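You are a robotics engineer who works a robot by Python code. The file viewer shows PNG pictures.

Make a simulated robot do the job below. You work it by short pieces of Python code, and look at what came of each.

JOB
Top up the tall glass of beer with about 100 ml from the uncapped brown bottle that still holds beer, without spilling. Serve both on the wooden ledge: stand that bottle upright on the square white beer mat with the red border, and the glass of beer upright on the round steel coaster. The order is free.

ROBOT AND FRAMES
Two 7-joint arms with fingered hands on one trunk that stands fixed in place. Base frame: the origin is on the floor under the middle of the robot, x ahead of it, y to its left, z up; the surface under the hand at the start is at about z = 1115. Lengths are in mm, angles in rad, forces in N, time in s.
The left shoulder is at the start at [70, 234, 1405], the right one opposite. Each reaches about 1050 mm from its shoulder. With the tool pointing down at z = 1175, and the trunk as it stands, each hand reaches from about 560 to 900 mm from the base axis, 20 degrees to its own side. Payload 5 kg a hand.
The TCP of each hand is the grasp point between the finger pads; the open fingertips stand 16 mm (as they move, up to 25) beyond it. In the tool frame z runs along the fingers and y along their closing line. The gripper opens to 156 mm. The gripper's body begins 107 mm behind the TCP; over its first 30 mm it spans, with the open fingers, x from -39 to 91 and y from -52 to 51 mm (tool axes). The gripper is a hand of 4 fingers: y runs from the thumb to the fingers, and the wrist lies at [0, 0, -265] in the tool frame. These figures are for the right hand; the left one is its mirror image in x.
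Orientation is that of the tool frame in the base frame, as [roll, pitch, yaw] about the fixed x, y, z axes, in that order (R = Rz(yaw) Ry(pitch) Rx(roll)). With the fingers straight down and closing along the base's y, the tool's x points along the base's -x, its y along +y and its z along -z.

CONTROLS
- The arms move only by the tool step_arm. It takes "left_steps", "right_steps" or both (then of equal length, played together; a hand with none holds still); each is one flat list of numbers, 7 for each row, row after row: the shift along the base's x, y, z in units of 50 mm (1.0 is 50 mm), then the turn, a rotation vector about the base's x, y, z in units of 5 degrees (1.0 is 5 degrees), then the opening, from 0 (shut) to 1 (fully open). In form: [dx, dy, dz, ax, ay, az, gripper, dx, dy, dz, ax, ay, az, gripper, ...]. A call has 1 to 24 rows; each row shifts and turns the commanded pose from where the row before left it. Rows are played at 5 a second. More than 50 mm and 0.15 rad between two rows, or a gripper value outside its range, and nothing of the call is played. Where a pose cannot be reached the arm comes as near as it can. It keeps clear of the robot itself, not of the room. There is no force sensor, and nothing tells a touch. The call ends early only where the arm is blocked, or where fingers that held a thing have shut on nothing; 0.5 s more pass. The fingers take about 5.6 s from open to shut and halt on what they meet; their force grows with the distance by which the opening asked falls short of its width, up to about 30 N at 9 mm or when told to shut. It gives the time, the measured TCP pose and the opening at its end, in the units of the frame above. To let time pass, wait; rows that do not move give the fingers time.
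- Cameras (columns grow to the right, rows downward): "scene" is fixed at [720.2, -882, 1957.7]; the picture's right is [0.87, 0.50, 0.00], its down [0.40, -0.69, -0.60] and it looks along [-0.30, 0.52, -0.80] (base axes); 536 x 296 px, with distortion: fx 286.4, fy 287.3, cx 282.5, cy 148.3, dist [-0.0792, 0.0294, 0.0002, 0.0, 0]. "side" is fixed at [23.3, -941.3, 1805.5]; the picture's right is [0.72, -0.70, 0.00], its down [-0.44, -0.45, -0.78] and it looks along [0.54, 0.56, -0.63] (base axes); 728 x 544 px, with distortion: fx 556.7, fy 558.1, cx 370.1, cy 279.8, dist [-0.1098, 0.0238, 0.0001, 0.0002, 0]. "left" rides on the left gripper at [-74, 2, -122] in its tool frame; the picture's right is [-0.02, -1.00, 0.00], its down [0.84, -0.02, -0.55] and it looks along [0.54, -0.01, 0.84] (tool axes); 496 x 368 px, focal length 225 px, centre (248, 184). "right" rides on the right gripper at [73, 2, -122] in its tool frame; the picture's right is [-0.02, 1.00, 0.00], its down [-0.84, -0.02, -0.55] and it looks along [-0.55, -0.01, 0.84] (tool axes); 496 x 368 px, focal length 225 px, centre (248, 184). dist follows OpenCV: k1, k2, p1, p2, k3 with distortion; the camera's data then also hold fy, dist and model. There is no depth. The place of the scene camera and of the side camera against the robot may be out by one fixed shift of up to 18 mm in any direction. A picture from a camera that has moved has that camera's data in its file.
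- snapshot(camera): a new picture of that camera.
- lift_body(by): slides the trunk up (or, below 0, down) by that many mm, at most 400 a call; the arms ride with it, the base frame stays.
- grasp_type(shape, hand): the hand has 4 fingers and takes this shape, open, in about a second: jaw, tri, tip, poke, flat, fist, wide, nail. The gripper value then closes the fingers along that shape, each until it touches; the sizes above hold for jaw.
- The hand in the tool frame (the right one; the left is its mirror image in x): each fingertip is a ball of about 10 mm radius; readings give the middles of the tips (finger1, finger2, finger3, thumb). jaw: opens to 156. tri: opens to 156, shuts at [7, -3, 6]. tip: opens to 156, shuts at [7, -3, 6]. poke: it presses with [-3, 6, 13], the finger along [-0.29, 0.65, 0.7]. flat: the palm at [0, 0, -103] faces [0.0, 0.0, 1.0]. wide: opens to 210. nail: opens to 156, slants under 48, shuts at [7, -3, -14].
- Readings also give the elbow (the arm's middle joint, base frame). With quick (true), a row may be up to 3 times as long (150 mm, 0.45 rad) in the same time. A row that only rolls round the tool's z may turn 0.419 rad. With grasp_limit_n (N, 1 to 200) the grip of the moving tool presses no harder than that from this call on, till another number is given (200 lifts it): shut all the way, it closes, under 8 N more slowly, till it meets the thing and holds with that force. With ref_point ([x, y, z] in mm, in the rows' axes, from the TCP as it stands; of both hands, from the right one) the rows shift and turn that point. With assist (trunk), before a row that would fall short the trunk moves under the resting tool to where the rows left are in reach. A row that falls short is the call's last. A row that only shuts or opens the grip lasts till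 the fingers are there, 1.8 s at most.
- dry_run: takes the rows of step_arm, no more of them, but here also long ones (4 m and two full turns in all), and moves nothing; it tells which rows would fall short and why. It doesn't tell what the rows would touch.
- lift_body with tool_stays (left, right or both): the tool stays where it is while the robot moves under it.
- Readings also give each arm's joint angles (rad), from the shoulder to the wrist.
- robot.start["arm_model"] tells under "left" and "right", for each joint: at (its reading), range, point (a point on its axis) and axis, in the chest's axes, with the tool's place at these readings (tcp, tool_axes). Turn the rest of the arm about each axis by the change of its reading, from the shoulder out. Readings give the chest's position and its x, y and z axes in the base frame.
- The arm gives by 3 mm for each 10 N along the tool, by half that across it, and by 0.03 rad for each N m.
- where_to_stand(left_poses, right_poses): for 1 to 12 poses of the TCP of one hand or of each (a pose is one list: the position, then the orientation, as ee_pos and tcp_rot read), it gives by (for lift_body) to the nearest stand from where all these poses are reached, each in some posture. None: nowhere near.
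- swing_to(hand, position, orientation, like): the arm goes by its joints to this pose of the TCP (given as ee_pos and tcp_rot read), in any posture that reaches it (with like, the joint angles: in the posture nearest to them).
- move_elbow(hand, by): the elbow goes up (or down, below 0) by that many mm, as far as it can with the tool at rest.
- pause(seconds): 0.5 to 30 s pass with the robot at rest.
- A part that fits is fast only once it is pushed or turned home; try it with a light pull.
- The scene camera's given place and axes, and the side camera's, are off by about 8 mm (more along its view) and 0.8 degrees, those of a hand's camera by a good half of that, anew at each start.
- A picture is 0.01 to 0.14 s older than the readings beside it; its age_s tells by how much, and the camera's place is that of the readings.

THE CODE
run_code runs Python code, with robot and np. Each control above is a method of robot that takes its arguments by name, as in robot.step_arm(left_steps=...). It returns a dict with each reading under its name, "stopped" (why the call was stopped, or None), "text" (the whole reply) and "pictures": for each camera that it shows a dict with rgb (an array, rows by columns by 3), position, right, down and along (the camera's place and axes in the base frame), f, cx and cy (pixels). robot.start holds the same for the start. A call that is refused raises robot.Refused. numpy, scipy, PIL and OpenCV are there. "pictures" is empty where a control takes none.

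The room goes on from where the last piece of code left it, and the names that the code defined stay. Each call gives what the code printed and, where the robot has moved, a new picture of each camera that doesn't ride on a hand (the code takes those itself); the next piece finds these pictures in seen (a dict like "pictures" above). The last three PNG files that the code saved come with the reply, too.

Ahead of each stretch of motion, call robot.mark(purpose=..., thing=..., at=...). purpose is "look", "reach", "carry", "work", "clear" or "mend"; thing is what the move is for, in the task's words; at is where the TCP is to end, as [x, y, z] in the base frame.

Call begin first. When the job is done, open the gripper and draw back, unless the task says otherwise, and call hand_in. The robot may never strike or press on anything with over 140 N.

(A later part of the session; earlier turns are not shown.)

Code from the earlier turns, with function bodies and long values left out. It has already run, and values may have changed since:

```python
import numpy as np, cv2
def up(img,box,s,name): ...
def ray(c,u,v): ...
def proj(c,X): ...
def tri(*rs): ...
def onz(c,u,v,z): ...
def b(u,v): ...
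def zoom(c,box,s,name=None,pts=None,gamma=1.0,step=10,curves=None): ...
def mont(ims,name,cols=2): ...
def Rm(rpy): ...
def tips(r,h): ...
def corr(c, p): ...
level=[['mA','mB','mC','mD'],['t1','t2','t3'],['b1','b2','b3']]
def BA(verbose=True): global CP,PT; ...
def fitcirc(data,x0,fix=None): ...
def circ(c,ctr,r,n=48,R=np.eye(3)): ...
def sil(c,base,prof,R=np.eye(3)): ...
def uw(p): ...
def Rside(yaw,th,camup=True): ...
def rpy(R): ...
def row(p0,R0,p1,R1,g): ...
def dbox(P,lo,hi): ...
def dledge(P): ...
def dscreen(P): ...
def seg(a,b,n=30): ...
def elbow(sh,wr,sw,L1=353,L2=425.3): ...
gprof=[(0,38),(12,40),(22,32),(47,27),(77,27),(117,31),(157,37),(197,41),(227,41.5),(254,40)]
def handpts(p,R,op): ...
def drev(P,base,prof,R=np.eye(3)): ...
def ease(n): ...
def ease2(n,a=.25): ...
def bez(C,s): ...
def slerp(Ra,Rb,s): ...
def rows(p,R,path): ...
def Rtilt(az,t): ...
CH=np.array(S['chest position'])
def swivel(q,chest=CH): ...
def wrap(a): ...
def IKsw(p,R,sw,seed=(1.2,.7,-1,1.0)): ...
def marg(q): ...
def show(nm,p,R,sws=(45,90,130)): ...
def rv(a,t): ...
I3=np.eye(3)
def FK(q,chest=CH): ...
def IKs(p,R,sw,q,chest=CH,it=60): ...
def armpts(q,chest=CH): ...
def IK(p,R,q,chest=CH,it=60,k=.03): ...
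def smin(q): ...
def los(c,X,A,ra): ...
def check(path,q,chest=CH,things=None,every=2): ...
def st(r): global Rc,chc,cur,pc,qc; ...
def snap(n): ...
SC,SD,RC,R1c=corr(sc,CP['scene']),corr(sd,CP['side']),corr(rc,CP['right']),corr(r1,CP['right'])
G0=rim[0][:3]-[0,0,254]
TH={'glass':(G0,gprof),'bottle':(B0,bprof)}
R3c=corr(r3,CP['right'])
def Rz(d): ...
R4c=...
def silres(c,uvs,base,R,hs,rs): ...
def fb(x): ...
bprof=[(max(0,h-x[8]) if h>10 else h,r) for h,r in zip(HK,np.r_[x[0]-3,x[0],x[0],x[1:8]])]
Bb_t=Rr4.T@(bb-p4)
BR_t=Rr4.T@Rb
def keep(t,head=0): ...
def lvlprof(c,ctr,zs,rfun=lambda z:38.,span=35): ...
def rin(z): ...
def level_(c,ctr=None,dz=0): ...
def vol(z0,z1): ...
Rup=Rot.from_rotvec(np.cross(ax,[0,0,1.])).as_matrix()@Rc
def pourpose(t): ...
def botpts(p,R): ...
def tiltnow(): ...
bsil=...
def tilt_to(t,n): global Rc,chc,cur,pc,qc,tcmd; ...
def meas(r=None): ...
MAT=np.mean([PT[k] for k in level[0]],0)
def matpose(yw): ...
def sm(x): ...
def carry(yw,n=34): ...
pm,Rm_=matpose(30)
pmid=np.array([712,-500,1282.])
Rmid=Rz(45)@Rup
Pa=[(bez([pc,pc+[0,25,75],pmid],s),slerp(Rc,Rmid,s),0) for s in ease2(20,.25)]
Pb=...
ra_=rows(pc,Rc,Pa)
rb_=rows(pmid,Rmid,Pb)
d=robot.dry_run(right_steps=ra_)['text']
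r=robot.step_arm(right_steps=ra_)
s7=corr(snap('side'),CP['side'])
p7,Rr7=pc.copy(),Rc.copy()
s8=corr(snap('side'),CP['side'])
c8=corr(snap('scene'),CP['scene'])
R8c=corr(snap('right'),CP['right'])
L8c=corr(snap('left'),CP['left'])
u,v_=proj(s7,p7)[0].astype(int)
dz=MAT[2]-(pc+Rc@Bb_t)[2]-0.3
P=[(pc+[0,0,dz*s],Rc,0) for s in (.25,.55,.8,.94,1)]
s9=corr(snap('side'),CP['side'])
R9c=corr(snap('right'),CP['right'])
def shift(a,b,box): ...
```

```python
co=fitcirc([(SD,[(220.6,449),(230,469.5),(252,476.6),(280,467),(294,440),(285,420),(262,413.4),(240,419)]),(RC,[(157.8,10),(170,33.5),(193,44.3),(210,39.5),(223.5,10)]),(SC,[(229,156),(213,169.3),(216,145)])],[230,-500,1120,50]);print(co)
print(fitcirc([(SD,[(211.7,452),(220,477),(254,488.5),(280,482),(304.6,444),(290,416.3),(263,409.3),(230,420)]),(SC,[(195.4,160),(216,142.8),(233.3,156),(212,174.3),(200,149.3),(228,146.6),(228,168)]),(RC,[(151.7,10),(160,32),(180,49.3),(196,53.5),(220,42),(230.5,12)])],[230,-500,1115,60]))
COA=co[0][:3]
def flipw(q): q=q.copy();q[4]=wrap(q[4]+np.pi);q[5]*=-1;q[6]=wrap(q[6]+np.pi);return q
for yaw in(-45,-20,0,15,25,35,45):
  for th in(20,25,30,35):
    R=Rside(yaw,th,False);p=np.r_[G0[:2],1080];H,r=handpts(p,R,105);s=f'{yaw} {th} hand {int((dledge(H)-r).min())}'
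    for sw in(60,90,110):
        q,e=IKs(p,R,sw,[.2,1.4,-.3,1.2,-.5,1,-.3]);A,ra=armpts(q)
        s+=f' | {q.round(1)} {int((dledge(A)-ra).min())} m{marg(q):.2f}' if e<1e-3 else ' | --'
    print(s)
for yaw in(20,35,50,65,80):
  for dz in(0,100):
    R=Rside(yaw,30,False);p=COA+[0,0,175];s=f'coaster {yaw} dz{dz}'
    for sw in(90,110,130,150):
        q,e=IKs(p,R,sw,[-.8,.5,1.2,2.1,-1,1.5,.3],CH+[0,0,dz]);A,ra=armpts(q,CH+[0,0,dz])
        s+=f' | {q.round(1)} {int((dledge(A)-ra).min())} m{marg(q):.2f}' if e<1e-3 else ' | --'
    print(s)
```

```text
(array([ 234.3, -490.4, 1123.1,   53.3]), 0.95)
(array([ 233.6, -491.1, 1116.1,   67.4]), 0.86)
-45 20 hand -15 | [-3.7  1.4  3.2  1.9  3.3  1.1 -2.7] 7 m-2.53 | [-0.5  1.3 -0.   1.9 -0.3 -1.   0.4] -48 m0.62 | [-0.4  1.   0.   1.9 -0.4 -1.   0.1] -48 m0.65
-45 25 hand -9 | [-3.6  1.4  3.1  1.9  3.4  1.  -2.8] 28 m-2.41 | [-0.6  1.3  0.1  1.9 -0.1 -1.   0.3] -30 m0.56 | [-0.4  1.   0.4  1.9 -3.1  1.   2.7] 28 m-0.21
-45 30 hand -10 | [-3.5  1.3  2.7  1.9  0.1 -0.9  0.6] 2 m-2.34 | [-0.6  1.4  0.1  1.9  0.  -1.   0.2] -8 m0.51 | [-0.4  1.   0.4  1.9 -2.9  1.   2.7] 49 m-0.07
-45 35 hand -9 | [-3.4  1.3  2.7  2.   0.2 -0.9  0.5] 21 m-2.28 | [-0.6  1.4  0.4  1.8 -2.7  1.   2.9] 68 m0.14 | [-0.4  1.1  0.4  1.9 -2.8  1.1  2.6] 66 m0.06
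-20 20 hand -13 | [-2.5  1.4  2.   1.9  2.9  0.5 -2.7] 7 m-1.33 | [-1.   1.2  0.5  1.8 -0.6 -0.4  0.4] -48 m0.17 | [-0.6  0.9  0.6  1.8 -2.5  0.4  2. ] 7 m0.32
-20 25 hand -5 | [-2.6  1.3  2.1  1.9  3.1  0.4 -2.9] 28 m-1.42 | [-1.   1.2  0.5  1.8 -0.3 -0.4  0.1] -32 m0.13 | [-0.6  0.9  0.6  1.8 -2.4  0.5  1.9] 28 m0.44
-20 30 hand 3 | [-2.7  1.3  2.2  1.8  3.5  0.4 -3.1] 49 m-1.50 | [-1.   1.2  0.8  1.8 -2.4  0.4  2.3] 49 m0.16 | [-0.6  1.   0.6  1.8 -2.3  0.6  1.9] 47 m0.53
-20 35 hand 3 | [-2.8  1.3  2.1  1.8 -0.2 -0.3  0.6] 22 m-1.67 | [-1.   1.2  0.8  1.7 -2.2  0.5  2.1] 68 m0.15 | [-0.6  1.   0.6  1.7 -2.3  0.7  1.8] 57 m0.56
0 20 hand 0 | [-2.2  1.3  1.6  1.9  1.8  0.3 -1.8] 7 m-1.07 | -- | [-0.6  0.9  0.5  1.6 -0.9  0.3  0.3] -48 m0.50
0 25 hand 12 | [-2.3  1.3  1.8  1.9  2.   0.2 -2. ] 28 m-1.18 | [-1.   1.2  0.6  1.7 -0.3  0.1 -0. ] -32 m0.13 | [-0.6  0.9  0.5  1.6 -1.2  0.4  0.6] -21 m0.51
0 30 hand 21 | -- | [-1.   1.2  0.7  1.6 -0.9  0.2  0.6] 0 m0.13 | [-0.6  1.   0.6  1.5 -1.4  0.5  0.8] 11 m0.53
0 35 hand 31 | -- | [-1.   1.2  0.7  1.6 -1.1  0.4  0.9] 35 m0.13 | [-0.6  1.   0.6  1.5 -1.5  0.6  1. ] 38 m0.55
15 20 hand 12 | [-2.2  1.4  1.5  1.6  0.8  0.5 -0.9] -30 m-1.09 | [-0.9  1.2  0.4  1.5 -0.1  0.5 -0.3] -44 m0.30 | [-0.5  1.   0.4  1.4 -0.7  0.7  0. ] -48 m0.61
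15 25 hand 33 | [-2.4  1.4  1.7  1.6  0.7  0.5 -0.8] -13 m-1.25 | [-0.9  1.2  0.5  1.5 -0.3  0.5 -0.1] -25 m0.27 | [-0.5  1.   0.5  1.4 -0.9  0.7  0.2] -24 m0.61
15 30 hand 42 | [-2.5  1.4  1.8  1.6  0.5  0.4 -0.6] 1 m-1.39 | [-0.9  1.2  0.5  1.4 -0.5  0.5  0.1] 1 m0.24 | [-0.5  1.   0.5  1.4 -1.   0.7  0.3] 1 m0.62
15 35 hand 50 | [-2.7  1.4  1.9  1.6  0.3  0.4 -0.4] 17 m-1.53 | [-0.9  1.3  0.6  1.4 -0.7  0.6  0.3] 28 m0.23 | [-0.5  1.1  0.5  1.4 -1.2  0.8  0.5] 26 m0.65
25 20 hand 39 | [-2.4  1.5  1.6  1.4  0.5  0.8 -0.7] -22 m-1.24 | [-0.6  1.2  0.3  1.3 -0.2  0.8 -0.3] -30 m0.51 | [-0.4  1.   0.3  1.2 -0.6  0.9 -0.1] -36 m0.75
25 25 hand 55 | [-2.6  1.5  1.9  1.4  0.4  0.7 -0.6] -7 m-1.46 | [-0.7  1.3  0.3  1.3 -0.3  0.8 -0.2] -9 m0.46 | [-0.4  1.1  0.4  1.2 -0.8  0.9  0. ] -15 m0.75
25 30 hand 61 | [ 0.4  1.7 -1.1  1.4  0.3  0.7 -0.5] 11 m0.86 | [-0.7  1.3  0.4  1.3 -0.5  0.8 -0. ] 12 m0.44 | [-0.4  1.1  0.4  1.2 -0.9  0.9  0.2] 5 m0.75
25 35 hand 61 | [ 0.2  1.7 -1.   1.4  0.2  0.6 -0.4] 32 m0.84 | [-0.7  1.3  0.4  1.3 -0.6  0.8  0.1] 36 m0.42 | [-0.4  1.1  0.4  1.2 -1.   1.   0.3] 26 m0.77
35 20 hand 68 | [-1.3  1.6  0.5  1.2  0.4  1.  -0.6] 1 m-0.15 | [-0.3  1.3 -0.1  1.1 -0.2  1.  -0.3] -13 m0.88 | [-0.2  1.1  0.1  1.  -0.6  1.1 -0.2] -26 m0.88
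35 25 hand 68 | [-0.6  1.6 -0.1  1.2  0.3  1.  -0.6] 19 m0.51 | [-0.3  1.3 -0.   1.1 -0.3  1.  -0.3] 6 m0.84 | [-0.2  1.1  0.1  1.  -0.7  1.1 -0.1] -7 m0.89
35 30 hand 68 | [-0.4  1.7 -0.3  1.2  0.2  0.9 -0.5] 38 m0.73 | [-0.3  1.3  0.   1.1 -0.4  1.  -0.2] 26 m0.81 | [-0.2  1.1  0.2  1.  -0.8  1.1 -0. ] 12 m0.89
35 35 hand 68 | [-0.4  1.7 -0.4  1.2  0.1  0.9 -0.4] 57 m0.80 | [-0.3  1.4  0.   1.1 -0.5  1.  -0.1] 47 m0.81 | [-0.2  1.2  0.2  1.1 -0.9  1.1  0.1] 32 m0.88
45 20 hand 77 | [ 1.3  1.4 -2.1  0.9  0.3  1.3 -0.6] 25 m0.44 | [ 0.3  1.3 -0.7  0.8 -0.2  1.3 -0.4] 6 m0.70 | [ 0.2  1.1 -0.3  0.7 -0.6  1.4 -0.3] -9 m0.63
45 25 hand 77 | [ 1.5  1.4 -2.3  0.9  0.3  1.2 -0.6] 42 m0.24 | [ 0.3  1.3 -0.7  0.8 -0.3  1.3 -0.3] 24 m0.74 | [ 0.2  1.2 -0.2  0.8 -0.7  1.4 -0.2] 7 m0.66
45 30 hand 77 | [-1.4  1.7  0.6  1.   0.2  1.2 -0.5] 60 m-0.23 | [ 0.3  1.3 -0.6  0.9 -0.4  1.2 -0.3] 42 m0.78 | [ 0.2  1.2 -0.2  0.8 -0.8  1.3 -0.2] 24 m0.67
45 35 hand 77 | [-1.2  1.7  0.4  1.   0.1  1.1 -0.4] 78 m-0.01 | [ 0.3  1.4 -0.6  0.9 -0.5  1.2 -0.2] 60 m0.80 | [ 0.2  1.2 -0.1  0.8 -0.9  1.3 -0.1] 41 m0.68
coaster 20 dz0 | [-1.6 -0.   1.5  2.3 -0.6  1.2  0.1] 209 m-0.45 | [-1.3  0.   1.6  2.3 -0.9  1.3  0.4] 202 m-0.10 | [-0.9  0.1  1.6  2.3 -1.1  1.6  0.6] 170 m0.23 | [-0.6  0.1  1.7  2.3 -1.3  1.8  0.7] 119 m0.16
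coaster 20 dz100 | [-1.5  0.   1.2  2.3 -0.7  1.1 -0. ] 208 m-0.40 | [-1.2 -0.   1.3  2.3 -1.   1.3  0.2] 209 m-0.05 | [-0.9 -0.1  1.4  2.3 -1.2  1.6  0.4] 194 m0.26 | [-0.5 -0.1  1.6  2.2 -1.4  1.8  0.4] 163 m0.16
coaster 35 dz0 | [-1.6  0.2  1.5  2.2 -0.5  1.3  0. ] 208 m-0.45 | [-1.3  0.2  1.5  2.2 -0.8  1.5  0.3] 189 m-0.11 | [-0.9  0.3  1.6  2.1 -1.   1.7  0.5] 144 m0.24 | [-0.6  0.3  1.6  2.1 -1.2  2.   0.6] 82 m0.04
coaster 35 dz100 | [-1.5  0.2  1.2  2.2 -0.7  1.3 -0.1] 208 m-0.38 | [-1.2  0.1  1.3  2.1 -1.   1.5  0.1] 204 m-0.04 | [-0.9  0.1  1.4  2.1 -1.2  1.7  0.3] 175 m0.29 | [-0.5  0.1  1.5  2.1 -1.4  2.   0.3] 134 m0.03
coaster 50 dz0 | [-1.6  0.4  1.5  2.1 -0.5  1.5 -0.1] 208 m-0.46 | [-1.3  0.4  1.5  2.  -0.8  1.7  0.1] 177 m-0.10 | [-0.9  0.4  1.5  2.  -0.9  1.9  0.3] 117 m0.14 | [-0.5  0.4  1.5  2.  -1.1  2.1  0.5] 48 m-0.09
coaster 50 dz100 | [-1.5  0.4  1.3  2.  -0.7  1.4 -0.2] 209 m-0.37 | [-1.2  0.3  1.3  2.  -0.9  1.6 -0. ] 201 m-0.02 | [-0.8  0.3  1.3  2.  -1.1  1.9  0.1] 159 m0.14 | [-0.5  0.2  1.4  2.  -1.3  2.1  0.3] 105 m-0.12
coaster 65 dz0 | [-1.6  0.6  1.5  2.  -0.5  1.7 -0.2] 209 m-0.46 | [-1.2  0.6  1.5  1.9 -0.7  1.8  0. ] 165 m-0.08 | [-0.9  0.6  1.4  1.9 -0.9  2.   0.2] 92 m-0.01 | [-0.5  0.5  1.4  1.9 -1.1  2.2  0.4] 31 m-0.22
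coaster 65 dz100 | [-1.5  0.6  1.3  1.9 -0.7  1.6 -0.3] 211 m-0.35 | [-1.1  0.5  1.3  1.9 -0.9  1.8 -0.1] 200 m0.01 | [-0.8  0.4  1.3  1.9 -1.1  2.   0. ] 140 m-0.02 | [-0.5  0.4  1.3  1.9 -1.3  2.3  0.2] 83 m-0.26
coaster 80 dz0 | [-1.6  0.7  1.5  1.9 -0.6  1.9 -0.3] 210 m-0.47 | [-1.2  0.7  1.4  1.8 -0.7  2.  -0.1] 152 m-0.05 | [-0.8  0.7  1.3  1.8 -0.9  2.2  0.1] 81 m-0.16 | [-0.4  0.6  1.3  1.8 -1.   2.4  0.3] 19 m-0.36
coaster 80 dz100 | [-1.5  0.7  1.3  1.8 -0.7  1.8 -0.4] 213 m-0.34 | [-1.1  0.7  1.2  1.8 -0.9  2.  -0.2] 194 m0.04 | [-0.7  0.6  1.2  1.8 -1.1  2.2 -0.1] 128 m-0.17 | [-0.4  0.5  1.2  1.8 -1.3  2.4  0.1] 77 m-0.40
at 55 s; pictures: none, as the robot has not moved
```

```python
print('rack edge',uw([onz(R4c,0,60,900),onz(R4c,160,22,900)]).round(), 'screen',uw([onz(R4c,430,52,1090),onz(R4c,320,12,1090)]).round())
G0=np.array([622.4,-651.2,905.]);gprof=[(0,38),(10,40),(19,32),(43,27),(73,27),(113,31),(153,36.7),(193,40.6),(223,41.5),(250.4,40)]
BM=(pc+Rc@Bb_t).copy();TH={'glass':(G0,gprof),'bottle':(BM,bprof)}
THG=34;RG=Rside(45,THG,False);hG=np.array([.70711,.70711,0]);pG=np.r_[G0[:2],1076]-6*RG[:,2]+2*hG
h30=np.array([np.cos(np.radians(30)),np.sin(np.radians(30)),0])
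pret=pc-100*h30+[8,-14,35]
Pr=[(bez([pc,pc-55*h30+[0,0,12],pret],s),Rc,.78) for s in ease2(8,.4)]
qr=check(Pr,qc,chc,things=TH,every=1)
for preG in (pG-90*hG+[0,0,110]+[-15,15,0],pG-100*hG+[0,0,150]+[-20,20,0]):
    q1,e=IKs(preG,RG,88,[.3,1.35,-.6,.9,-.45,1.2,-.25]);print(preG,q1.round(2),e)
    for s in np.linspace(0,1,11):
        q=qr+(q1-qr)*s;t,Rt,P,A=FK(q);H,r=handpts(t,Rt,120);A,ra=armpts(q);A=np.r_[H,A];ra=np.r_[r,ra]
        print('  ',t.round(),int(np.linalg.norm(seg(pret,preG,100)-t,axis=1).min()),Rt[:,2].round(2),'ledge',int((dledge(A)-ra).min()),{k:int((drev(A,*v)-ra).min()) for k,v in TH.items()})
preG=pG-75*hG+[0,0,55]
def Rroll(s): return Rside(30+15*s,40.3+(THG-40.3)*s,True)@Rz(180*s)
Pt=[(bez([pret,pret+[-25,-130,15],preG-45*hG+[-40,40,150],preG],s),Rroll(s),.78) for s in ease2(24,.12)]
q=check(Pt,qr,chc,things=TH,every=2);rows(pret,Rc,Pt)
Pg=[(bez([preG,pG-35*hG+[0,0,15],pG],s),RG,.75) for s in ease2(8,.4)]
qG=check(Pg,q,chc,things=TH,every=2)
print(robot.dry_run(right_steps=rows(pc,Rc,(Pr+Pt+Pg)[1::2]))['text'])
```

```text
rack edge [[  50. 1630.  900.]
 [-233. 1365.  900.]] screen [[-176.  813. 1090.]
 [-176.  962. 1090.]]
0 [ 616. -222. 1213.] q [ 1.72  1.56 -1.76  2.14 -1.67  0.67 -1.47] err0.000 sw 89 ledge 64 scr 300 LH 76 {'glass': 300, 'bottle': 18}
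1 [ 606. -228. 1215.] q [ 1.71  1.6  -1.75  2.17 -1.65  0.68 -1.5 ] err0.000 sw 89 ledge 67 scr 300 LH 79 {'glass': 295, 'bottle': 23}
2 [ 590. -239. 1221.] q [ 1.71  1.67 -1.73  2.21 -1.62  0.69 -1.55] err0.000 sw 90 ledge 72 scr 302 LH 86 {'glass': 288, 'bottle': 24}
3 [ 574. -251. 1227.] q [ 1.7   1.74 -1.72  2.24 -1.58  0.7  -1.6 ] err0.000 sw 91 ledge 78 scr 303 LH 96 {'glass': 280, 'bottle': 29}
4 [ 560. -264. 1234.] q [ 1.7   1.81 -1.7   2.27 -1.53  0.72 -1.67] err0.000 sw 91 ledge 86 scr 305 LH 104 {'glass': 273, 'bottle': 37}
5 [ 548. -276. 1241.] q [ 1.7   1.87 -1.69  2.28 -1.48  0.74 -1.73] err0.000 sw 92 ledge 93 scr 306 LH 114 {'glass': 266, 'bottle': 47}
6 [ 541. -283. 1246.] q [ 1.7   1.9  -1.68  2.29 -1.45  0.75 -1.77] err0.000 sw 92 ledge 98 scr 308 LH 116 {'glass': 262, 'bottle': 53}
7 [ 539. -285. 1247.] q [ 1.69  1.91 -1.67  2.29 -1.44  0.75 -1.78] err0.000 sw 92 ledge 99 scr 309 LH 117 {'glass': 261, 'bottle': 55}
[ 541.65701146 -701.94298854 1189.35515742] [-1.23  1.44  0.97  1.   -0.46  1.37 -0.16] 2.9391644171894297e-05
   [ 540. -285. 1248.] 0 [ 0.66  0.38 -0.65] ledge 99 {'glass': 262, 'bottle': 54}
   [ 555. -333. 1233.] 16 [ 0.6   0.33 -0.73] ledge 75 {'glass': 211, 'bottle': 34}
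   [ 570. -365. 1225.] 32 [ 0.53  0.32 -0.79] ledge 60 {'glass': 177, 'bottle': 40}
   [ 587. -386. 1220.] 49 [ 0.47  0.34 -0.82] ledge 49 {'glass': 150, 'bottle': 57}
   [ 604. -402. 1215.] 65 [ 0.41  0.39 -0.82] ledge 41 {'glass': 133, 'bottle': 68}
   [ 617. -421. 1208.] 80 [ 0.37  0.46 -0.81] ledge 35 {'glass': 117, 'bottle': 96}
   [ 626. -449. 1199.] 88 [ 0.36  0.53 -0.77] ledge 25 {'glass': 99, 'bottle': 143}
   [ 625. -491. 1190.] 89 [ 0.37  0.59 -0.71] ledge 21 {'glass': 65, 'bottle': 205}
   [ 612. -549. 1182.] 76 [ 0.42  0.63 -0.66] ledge 28 {'glass': 41, 'bottle': 254}
   [ 585. -622. 1179.] 48 [ 0.5   0.63 -0.6 ] ledge 45 {'glass': 3, 'bottle': 313}
   [ 542. -702. 1189.] 0 [ 0.59  0.59 -0.56] ledge 72 {'glass': 57, 'bottle': 388}
[ 529.58591146 -704.01408854 1229.35515742] [-1.6   1.41  1.37  1.04 -0.45  1.4  -0.12] 8.618648158843405e-07
   [ 540. -285. 1248.] 0 [ 0.66  0.38 -0.65] ledge 99 {'glass': 262, 'bottle': 54}
   [ 554. -330. 1234.] 19 [ 0.59  0.33 -0.74] ledge 77 {'glass': 214, 'bottle': 34}
   [ 570. -357. 1228.] 35 [ 0.52  0.32 -0.79] ledge 64 {'glass': 187, 'bottle': 33}
   [ 587. -370. 1224.] 53 [ 0.45  0.35 -0.82] ledge 53 {'glass': 167, 'bottle': 43}
   [ 604. -380. 1219.] 70 [ 0.39  0.41 -0.82] ledge 45 {'glass': 154, 'bottle': 46}
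   [ 617. -396. 1213.] 85 [ 0.35  0.49 -0.8 ] ledge 38 {'glass': 140, 'bottle': 72}
   [ 623. -426. 1206.] 94 [ 0.34  0.56 -0.75] ledge 26 {'glass': 113, 'bottle': 121}
   [ 620. -475. 1199.] 94 [ 0.36  0.62 -0.69] ledge 22 {'glass': 68, 'bottle': 190}
   [ 603. -543. 1196.] 80 [ 0.42  0.65 -0.63] ledge 31 {'glass': 52, 'bottle': 249}
   [ 572. -622. 1203.] 50 [ 0.5   0.64 -0.59] ledge 56 {'glass': 26, 'bottle': 317}
   [ 530. -704. 1229.] 0 [ 0.59  0.59 -0.56] ledge 98 {'glass': 81, 'bottle': 394}
0 [ 539. -288. 1247.] q [ 1.69  1.92 -1.66  2.29 -1.42  0.75 -1.77] err0.000 sw 92 ledge 98 scr 308 LH 117 {'glass': 259, 'bottle': 54}
2 [ 533. -319. 1251.] q [ 1.68  1.98 -1.67  2.25 -1.3   0.76 -1.72] err0.000 sw 93 ledge 90 scr 305 LH 130 {'glass': 233, 'bottle': 56}
4 [ 527. -365. 1255.] q [ 1.68  2.05 -1.68  2.18 -1.15  0.8  -1.64] err0.000 sw 93 ledge 80 scr 301 LH 163 {'glass': 195, 'bottle': 79}
6 [ 522. -414. 1257.] q [ 1.67  2.08 -1.69  2.09 -1.02  0.86 -1.55] err0.000 sw 94 ledge 73 scr 283 LH 205 {'glass': 154, 'bottle': 123}
8 [ 519. -465. 1258.] q [ 1.64  2.09 -1.68  1.97 -0.9   0.92 -1.44] err0.000 sw 93 ledge 69 scr 259 LH 249 {'glass': 121, 'bottle': 166}
10 [ 517. -516. 1255.] q [ 1.61  2.07 -1.68  1.83 -0.79  0.99 -1.3 ] err0.000 sw 92 ledge 66 scr 236 LH 304 {'glass': 101, 'bottle': 217}
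12 [ 518. -566. 1249.] q [ 1.57  2.02 -1.68  1.68 -0.69  1.06 -1.16] err0.000 sw 90 ledge 64 scr 214 LH 362 {'glass': 91, 'bottle': 273}
14 [ 521. -610. 1238.] q [ 1.52  1.96 -1.68  1.52 -0.6   1.12 -1.  ] err0.000 sw 88 ledge 62 scr 194 LH 362 {'glass': 89, 'bottle': 328}
16 [ 527. -649. 1221.] q [ 1.46  1.88 -1.7   1.35 -0.51  1.18 -0.83] err0.000 sw 85 ledge 61 scr 167 LH 362 {'glass': 81, 'bottle': 372}
18 [ 538. -679. 1198.] q [ 1.41  1.78 -1.73  1.19 -0.41  1.24 -0.66] err0.000 sw 82 ledge 63 scr 138 LH 362 {'glass': 52, 'bottle': 384}
20 [ 552. -699. 1167.] q [ 1.34  1.67 -1.77  1.03 -0.3   1.28 -0.48] err0.000 sw 78 ledge 67 scr 106 LH 362 {'glass': 41, 'bottle': 389}
22 [ 566. -706. 1137.] q [ 1.27  1.57 -1.8   0.9  -0.2   1.31 -0.34] err0.000 sw 75 ledge 74 scr 81 LH 362 {'glass': 40, 'bottle': 387}
23 [ 567. -706. 1134.] q [ 1.26  1.56 -1.79  0.89 -0.19  1.31 -0.32] err0.000 sw 75 ledge 74 scr 79 LH 362 {'glass': 40, 'bottle': 386}
rows 24 max mm 25.8 max deg 8.0
0 [ 569. -705. 1133.] q [ 1.24  1.56 -1.78  0.9  -0.19  1.31 -0.32] err0.000 sw 74 ledge 77 scr 78 LH 362 {'glass': 37, 'bottle': 386}
2 [ 584. -689. 1112.] q [ 1.2   1.53 -1.77  0.92 -0.16  1.25 -0.34] err0.000 sw 73 ledge 77 scr 77 LH 362 {'glass': 24, 'bottle': 367}
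4 [ 605. -669. 1091.] q [ 1.16  1.49 -1.76  0.93 -0.13  1.19 -0.35] err0.000 sw 72 ledge 76 scr 88 LH 362 {'glass': 16, 'bottle': 344}
6 [ 619. -654. 1080.] q [ 1.13  1.46 -1.74  0.94 -0.13  1.16 -0.35] err0.000 sw 72 ledge 68 scr 102 LH 362 {'glass': 15, 'bottle': 329}
7 [ 620. -653. 1079.] q [ 1.13  1.46 -1.73  0.95 -0.13  1.16 -0.35] err0.000 sw 72 ledge 68 scr 103 LH 362 {'glass': 15, 'bottle': 328}
rows 20 max mm 51.6 max deg 16.0
every row is in reach
right fingertips at the last pose, as now bent (base frame): [[589.0, -633.0, 1057.0], [605.0, -615.0, 1093.0], [656.0, -667.0, 1094.0], [639.0, -684.0, 1056.0]]
at 55 s; pictures: scene, side
```

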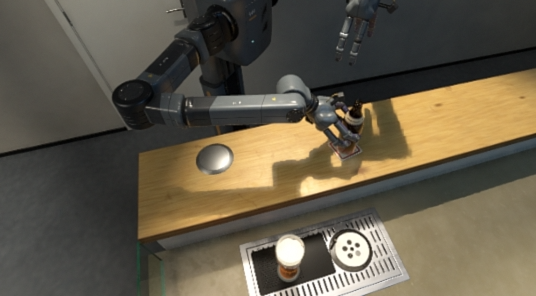

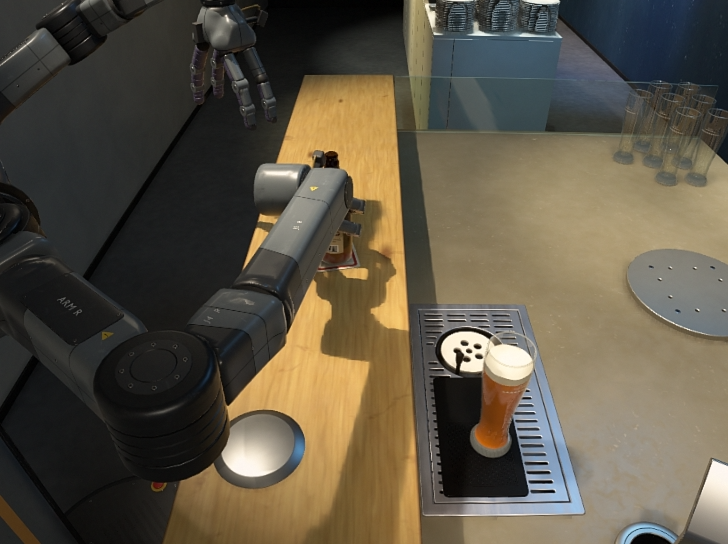

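```python
for uv in((46,48),(20,110),(2,160)):
    o,d=ray(RC,*uv);t=(-440-uw(o)[0])/uw(d)[0];print('screen top',uw(o+t*d).round())
gb_t=RG.T@(G0-pG)
def gcarry(yw,n=24,p_=None,R_=None,early=1.):
    p_=pG if p_ is None else p_;R_=RG if R_ is None else R_
    Rk=Rz(yw-45)@R_;pk=COA-Rk@gb_t
    return [(bez([p_,p_+[0,0,290],p_+[0,0,290],pk+[0,0,70],pk+[0,0,15]],s),Rz((yw-45)*sm(s/early))@R_,0) for s in ease2(n,.3)]
pre=[Pr[3],Pr[7]]+Pt[2::3]+[Pg[-1]]
for yw in(10,30,50,65,75,90):
    P=gcarry(yw);print('yaw',yw);check(P,qG,chc,every=8)
    print(robot.dry_run(right_steps=rows(pc,Rc,pre+P[1::2]))['text'].split('\n')[0])
print('from elbow low')
for sw in(80,88,95):
    q,e=IKs(pG,RG,sw,qG);print(sw);check(gcarry(30),q,chc,every=4)
```

```text
screen top [-440.  851.  918.]
screen top [-440. 1066.  921.]
screen top [-440. 1298.  912.]
yaw 10
0 [ 620. -653. 1082.] q [ 1.12  1.47 -1.72  0.95 -0.14  1.16 -0.34] err0.000 sw 73 ledge 69 scr 104 LH 362 {}
8 [ 578. -636. 1310.] q [ 1.34  1.82 -1.41  1.36 -0.56  1.15  0.24] err0.000 sw 91 ledge 174 scr 248 LH 362 {}
16 [ 312. -524. 1346.] q [ 2.6   2.55 -1.54  2.22 -1.4   1.75  0.99] err0.206 sw 148 ledge 78 scr 300 LH 353 {}
23 [ 231. -491. 1312.] q [ 2.92  2.55 -1.36  2.44 -1.44  1.99  0.97] err0.621 sw 174 ledge 29 scr 291 LH 362 {}
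rows 23 max mm 93.0 max deg 24.0
every row is in reach
yaw 30
0 [ 620. -653. 1082.] q [ 1.12  1.47 -1.72  0.95 -0.14  1.16 -0.34] err0.000 sw 73 ledge 69 scr 104 LH 362 {}
8 [ 578. -636. 1310.] q [ 1.35  1.77 -1.41  1.27 -0.56  1.25  0.17] err0.000 sw 92 ledge 175 scr 246 LH 362 {}
16 [ 312. -525. 1346.] q [ 2.    2.55 -1.53  2.06 -0.92  1.48  0.57] err0.091 sw 117 ledge 180 scr 279 LH 362 {}
23 [ 232. -492. 1312.] q [ 2.69  2.55 -1.49  2.21 -1.25  1.99  0.75] err0.395 sw 157 ledge 66 scr 283 LH 362 {}
rows 23 max mm 93.0 max deg 24.0
every row is in reach
yaw 50
0 [ 620. -653. 1082.] q [ 1.12  1.47 -1.72  0.95 -0.14  1.16 -0.34] err0.000 sw 73 ledge 69 scr 104 LH 362 {}
8 [ 578. -636. 1310.] q [ 1.37  1.7  -1.41  1.18 -0.56  1.36  0.11] err0.000 sw 94 ledge 175 scr 244 LH 362 {}
16 [ 312. -526. 1346.] q [ 1.51  2.49 -1.48  1.92 -0.54  1.47  0.11] err0.000 sw 92 ledge 197 scr 259 LH 362 {}
23 [ 232. -493. 1312.] q [ 2.42  2.55 -1.6   2.02 -1.04  1.99  0.48] err0.163 sw 139 ledge 98 scr 258 LH 362 {}
rows 23 max mm 93.0 max deg 24.0
every row is in reach
yaw 65
0 [ 620. -653. 1082.] q [ 1.12  1.47 -1.72  0.95 -0.14  1.16 -0.34] err0.000 sw 73 ledge 69 scr 104 LH 362 {}
8 [ 579. -636. 1310.] q [ 1.38  1.66 -1.41  1.1  -0.57  1.44  0.06] err0.000 sw 95 ledge 175 scr 243 LH 362 {}
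16 [ 313. -526. 1346.] q [ 1.46  2.35 -1.47  1.8  -0.51  1.63 -0.03] err0.000 sw 91 ledge 197 scr 253 LH 362 {}
23 [ 233. -493. 1312.] q [ 1.71  2.55 -1.59  1.94 -0.68  1.78 -0.02] err0.014 sw 101 ledge 163 scr 239 LH 362 {}
rows 23 max mm 93.0 max deg 24.0
every row is in reach
yaw 75
0 [ 620. -653. 1082.] q [ 1.12  1.47 -1.72  0.95 -0.14  1.16 -0.34] err0.000 sw 73 ledge 69 scr 104 LH 362 {}
8 [ 579. -636. 1310.] q [ 1.39  1.62 -1.41  1.05 -0.58  1.49  0.03] err0.000 sw 96 ledge 175 scr 242 LH 362 {}
16 [ 313. -526. 1346.] q [ 1.43  2.26 -1.45  1.72 -0.51  1.74 -0.12] err0.000 sw 90 ledge 197 scr 253 LH 362 {}
23 [ 234. -493. 1312.] q [ 1.41  2.48 -1.54  1.9  -0.54  1.78 -0.28] err0.000 sw 85 ledge 163 scr 233 LH 362 {}
rows 23 max mm 93.0 max deg 24.0
every row is in reach
yaw 90
0 [ 620. -653. 1082.] q [ 1.12  1.47 -1.72  0.95 -0.14  1.16 -0.34] err0.000 sw 73 ledge 69 scr 104 LH 362 {}
8 [ 579. -636. 1310.] q [ 1.41  1.57 -1.41  0.97 -0.59  1.58 -0.01] err0.000 sw 98 ledge 176 scr 239 LH 362 {}
16 [ 314. -526. 1346.] q [ 1.38  2.12 -1.41  1.62 -0.54  1.9  -0.24] err0.000 sw 90 ledge 197 scr 260 LH 362 {}
23 [ 234. -493. 1312.] q [ 1.23  2.35 -1.46  1.82 -0.52  1.89 -0.47] err0.000 sw 78 ledge 163 scr 232 LH 362 {}
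rows 23 max mm 93.0 max deg 24.0
every row is in reach
from elbow low
80
0 [ 620. -653. 1082.] q [ 0.61  1.44 -1.09  0.92 -0.28  1.18 -0.29] err0.000 sw 80 ledge 64 scr 103 LH 362 {}
4 [ 618. -653. 1187.] q [ 0.69  1.57 -1.03  1.04 -0.36  1.22 -0.12] err0.000 sw 83 ledge 109 scr 162 LH 362 {}
8 [ 578. -636. 1310.] q [ 0.76  1.85 -1.02  1.31 -0.31  1.18  0.05] err0.000 sw 79 ledge 175 scr 258 LH 362 {}
12 [ 464. -588. 1352.] q [ 0.96  2.28 -1.26  1.77 -0.2   1.07  0.05] err0.000 sw 71 ledge 203 scr 282 LH 362 {}
16 [ 312. -525. 1346.] q [ 1.97  2.55 -1.52  2.06 -0.9   1.46  0.55] err0.097 sw 116 ledge 184 scr 279 LH 362 {}
20 [ 234. -493. 1319.] q [ 2.68  2.55 -1.49  2.2  -1.25  1.99  0.77] err0.357 sw 156 ledge 66 scr 287 LH 362 {}
23 [ 232. -492. 1312.] q [ 2.69  2.55 -1.49  2.21 -1.25  1.99  0.75] err0.395 sw 157 ledge 66 scr 283 LH 362 {}
88
0 [ 620. -653. 1082.] q [ 0.32  1.38 -0.68  0.9  -0.43  1.21 -0.23] err0.000 sw 88 ledge 59 scr 101 LH 362 {}
4 [ 618. -653. 1187.] q [ 0.3   1.58 -0.65  1.04 -0.35  1.21 -0.12] err0.000 sw 82 ledge 109 scr 162 LH 362 {}
8 [ 578. -636. 1310.] q [ 0.43  1.96 -0.88  1.35 -0.07  1.14 -0.08] err0.000 sw 66 ledge 175 scr 259 LH 362 {}
12 [ 464. -588. 1352.] q [ 0.76  2.36 -1.21  1.8   0.    1.05 -0.1 ] err0.000 sw 60 ledge 203 scr 282 LH 362 {}
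16 [ 312. -525. 1346.] q [ 1.97  2.55 -1.52  2.06 -0.9   1.46  0.55] err0.098 sw 116 ledge 185 scr 279 LH 362 {}
20 [ 234. -493. 1319.] q [ 2.68  2.55 -1.49  2.2  -1.25  1.99  0.77] err0.357 sw 156 ledge 66 scr 287 LH 362 {}
23 [ 232. -492. 1312.] q [ 2.69  2.55 -1.49  2.21 -1.25  1.99  0.75] err0.395 sw 157 ledge 66 scr 283 LH 362 {}
95
0 [ 620. -653. 1082.] q [ 0.22  1.33 -0.46  0.87 -0.57  1.24 -0.19] err0.000 sw 95 ledge 53 scr 100 LH 362 {}
4 [ 618. -653. 1187.] q [ 0.03  1.58 -0.39  1.05 -0.34  1.21 -0.13] err0.000 sw 82 ledge 109 scr 162 LH 362 {}
8 [ 578. -636. 1310.] q [ 0.32  2.01 -0.85  1.37  0.04  1.14 -0.15] err0.000 sw 60 ledge 175 scr 259 LH 362 {}
12 [ 464. -588. 1352.] q [ 0.68  2.39 -1.2   1.82  0.09  1.05 -0.16] err0.000 sw 56 ledge 203 scr 282 LH 362 {}
16 [ 312. -525. 1346.] q [ 1.97  2.55 -1.52  2.06 -0.9   1.46  0.55] err0.098 sw 116 ledge 185 scr 279 LH 362 {}
20 [ 234. -493. 1319.] q [ 2.68  2.55 -1.49  2.2  -1.25  1.99  0.77] err0.357 sw 156 ledge 66 scr 287 LH 362 {}
23 [ 232. -492. 1312.] q [ 2.69  2.55 -1.49  2.21 -1.25  1.99  0.75] err0.395 sw 157 ledge 66 scr 283 LH 362 {}
at 55 s; pictures: scene, side
```

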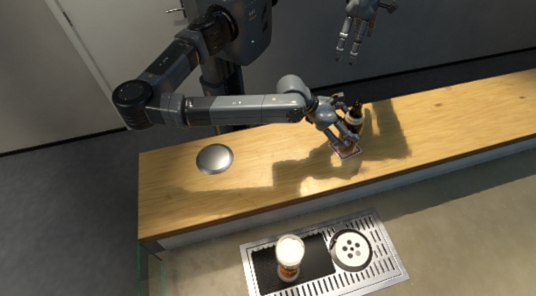

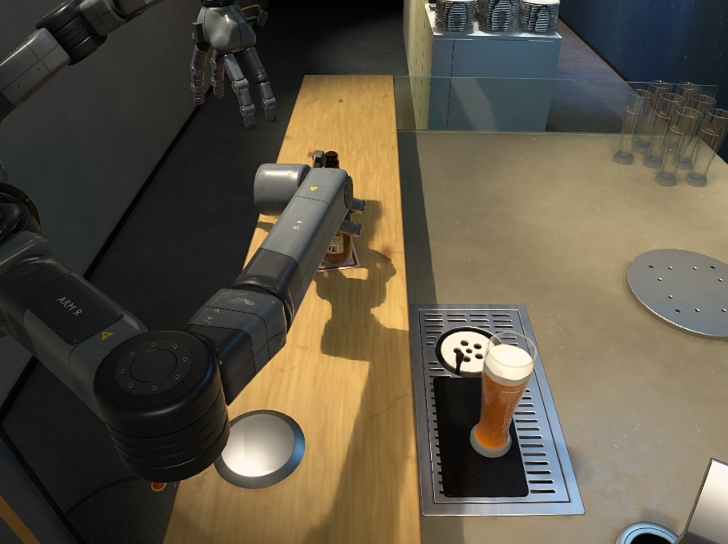

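```python
robot.mark(purpose='clear',thing='brown bottle',at=[float(v) for v in pret.round()])
r=robot.step_arm(right_steps=[0,0,0,0,0,0,.78]+rows(pc,Rc,Pr));st(r)
assert r['stopped'] is None and np.linalg.norm(pc-pret)<8
Rs=Rc.copy();E=Rs@Rroll(0).T
Pt=[(bez([pc,pc+[-25,-130,15],preG-45*hG+[-40,40,150],preG],s),slerp(E,I3,s)@Rroll(s),.78) for s in ease2(24,.15)]
rr=rows(pc,Rc,Pt);d=robot.dry_run(right_steps=rr)['text'];print(d)
if d.startswith('every'):
    robot.mark(purpose='reach',thing='tall glass of beer',at=[float(v) for v in pG.round()])
    st(robot.step_arm(right_steps=rr))
    R10=corr(snap('right'),CP['right'])
    zoom(R10,(0,0,496,368),2.7,'r.png',curves=sil(R10,G0,gprof),gamma=.7,step=20)
```

```text
rows 8 max mm 20.9 max deg 0.0
t 59.5 stopped None p [ 538.2 -285.4 1247.2] rpy [3.132, -0.869, 0.533] w 121.1 q [ 1.787  1.915 -1.756  2.292 -1.461  0.775 -1.777] sw 94 chest [   0.3   -1.  1406.6] tips [[22.1, 70.3, 5.8], [-21.5, 69.4, 6.2], [-21.7, -69.5, 5.8], [21.9, -70.1, 6.2]]
rows 24 max mm 26.6 max deg 8.3
every row is in reach
right fingertips at the last pose, as now bent (base frame): [[514.0, -663.0, 1111.0], [531.0, -645.0, 1148.0], [630.0, -745.0, 1148.0], [613.0, -762.0, 1112.0]]
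t 64.7 stopped None p [ 569.4 -706.5 1133.3] rpy [-3.14, 0.976, -2.356] w 121.1 q [ 1.417  1.555 -1.951  0.89  -0.187  1.307 -0.321] sw 75 chest [  -0.7   -1.2 1403.8] tips [[22.1, 70.3, 5.8], [-21.5, 69.4, 6.2], [-21.7, -69.5, 5.8], [21.9, -70.1, 6.2]]
at 65 s; pictures: scene, side, r.png
```

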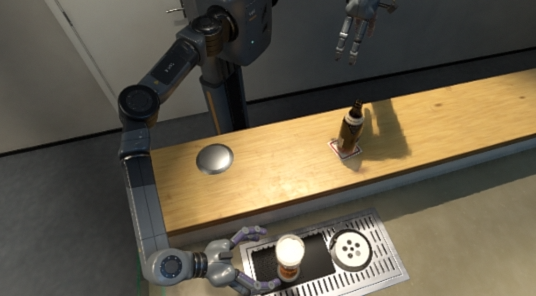

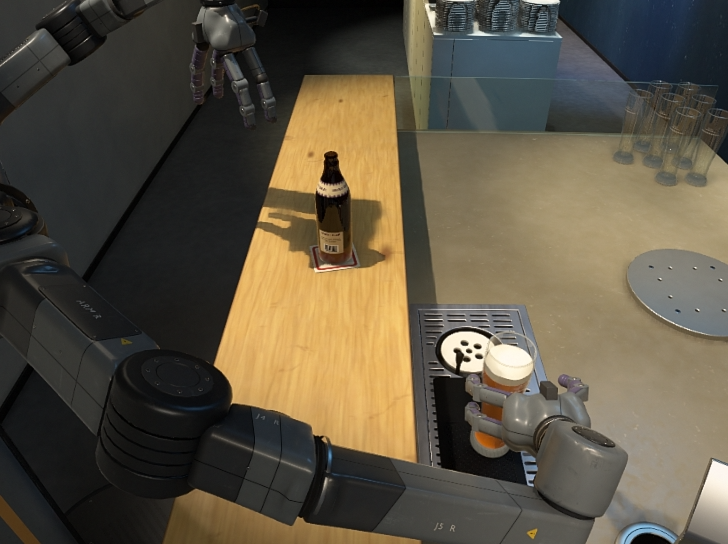

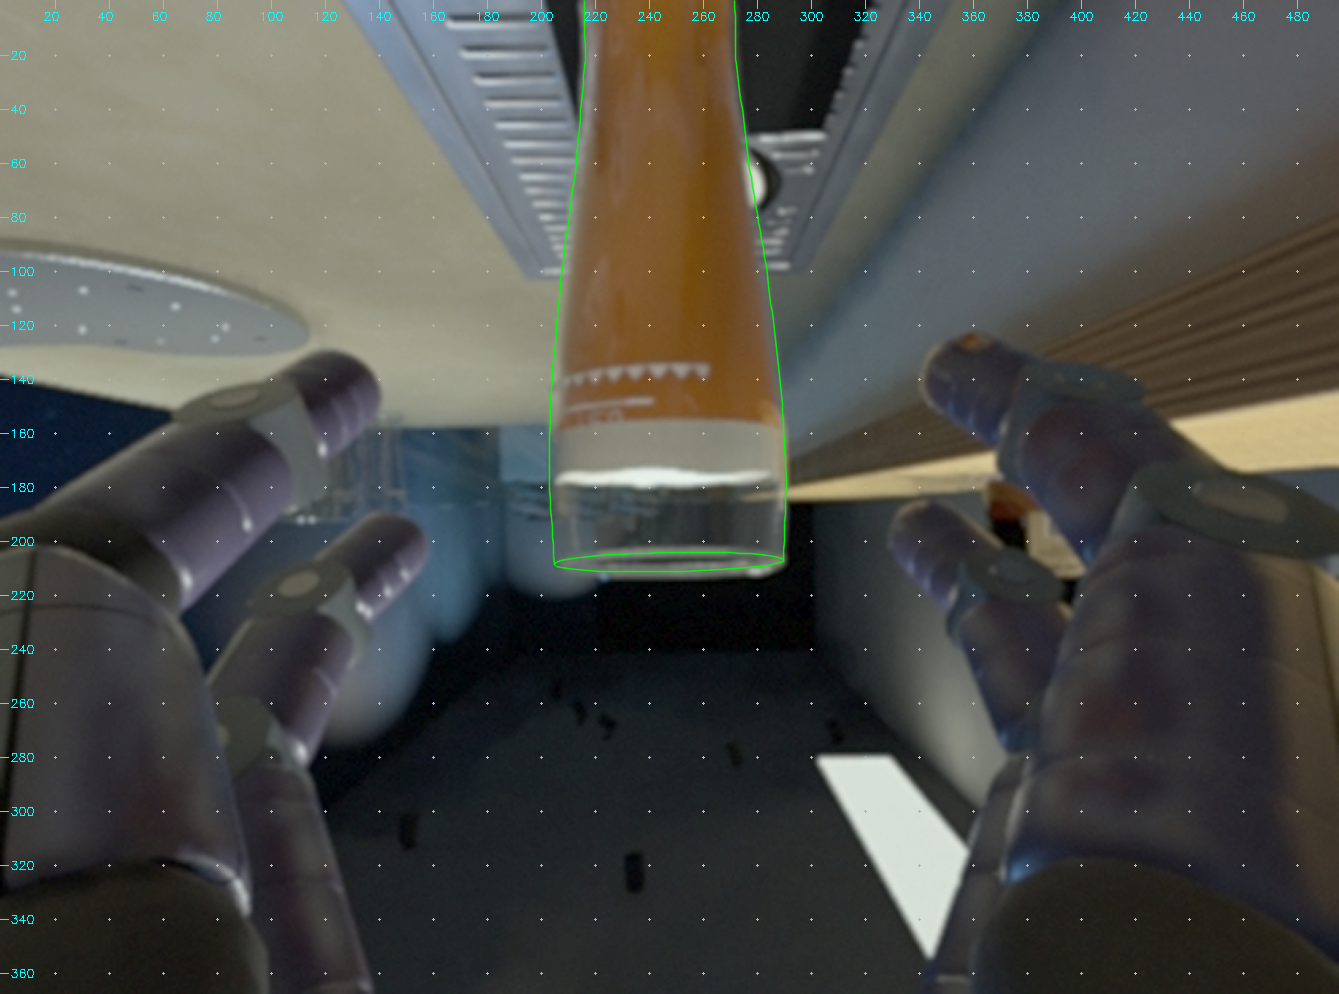

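```python
Pg=[(bez([pc,pG-35*hG+[0,0,15],pG],s),RG,.78-.1*s*s) for s in ease2(9,.4)]
check(Pg,qc,chc,things=TH,every=4)
r=robot.step_arm(right_steps=rows(pc,Rc,Pg));st(r)
assert r['stopped'] is None and np.linalg.norm(pc-pG)<4
R11=corr(snap('right'),CP['right'])
st(robot.step_arm(right_steps=[0,0,0,0,0,0,0]))
R12=corr(snap('right'),CP['right']);s12=corr(snap('side'),CP['side']);c12=corr(snap('scene'),CP['scene'])
mont([zoom(R11,(0,0,496,368),1.5,curves=sil(R11,G0,gprof),gamma=.7,step=40),zoom(R12,(0,0,496,368),1.5,curves=sil(R12,G0,gprof),gamma=.7,step=40),zoom(s12,(430,315,590,465),3.6,gamma=.7,curves=sil(s12,G0,gprof),step=20),zoom(c12,(220,215,330,296),6,gamma=.7,curves=sil(c12,G0,gprof))],'r.png')
```

```text
0 [ 570. -706. 1132.] q [ 1.39  1.55 -1.93  0.89 -0.18  1.31 -0.32] err0.000 sw 74 ledge 76 scr 78 LH 364 {'glass': 37, 'bottle': 385}
4 [ 600. -674. 1096.] q [ 1.28  1.5  -1.88  0.93 -0.12  1.21 -0.35] err0.000 sw 72 ledge 77 scr 84 LH 364 {'glass': 16, 'bottle': 351}
8 [ 620. -653. 1079.] q [ 1.2   1.46 -1.82  0.95 -0.12  1.15 -0.35] err0.000 sw 72 ledge 68 scr 103 LH 364 {'glass': 10, 'bottle': 331}
rows 9 max mm 16.7 max deg 0.1
t 66.9 stopped None p [ 619.5 -654.  1077.6] rpy [-3.138, 0.976, -2.355] w 104.5 q [ 1.388  1.457 -2.044  0.955 -0.061  1.147 -0.38 ] sw 69 chest [   0.7    0.  1406.7] tips [[23.1, 63.2, 6.2], [-22.0, 62.9, 5.6], [-22.4, -63.0, 6.3], [22.5, -62.0, 6.4]]
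t 70.1 stopped None p [ 619.7 -654.4 1078.3] rpy [-3.138, 0.972, -2.354] w 62.3 q [ 1.391  1.463 -2.042  0.962 -0.072  1.141 -0.375] sw 69 chest [   1.2   -0.2 1406.6] tips [[21.8, 39.9, 5.7], [-22.0, 42.3, 5.9], [-22.0, -42.9, 6.1], [22.6, -39.2, 5.7]]
at 70 s; pictures: scene, side, r.png
```

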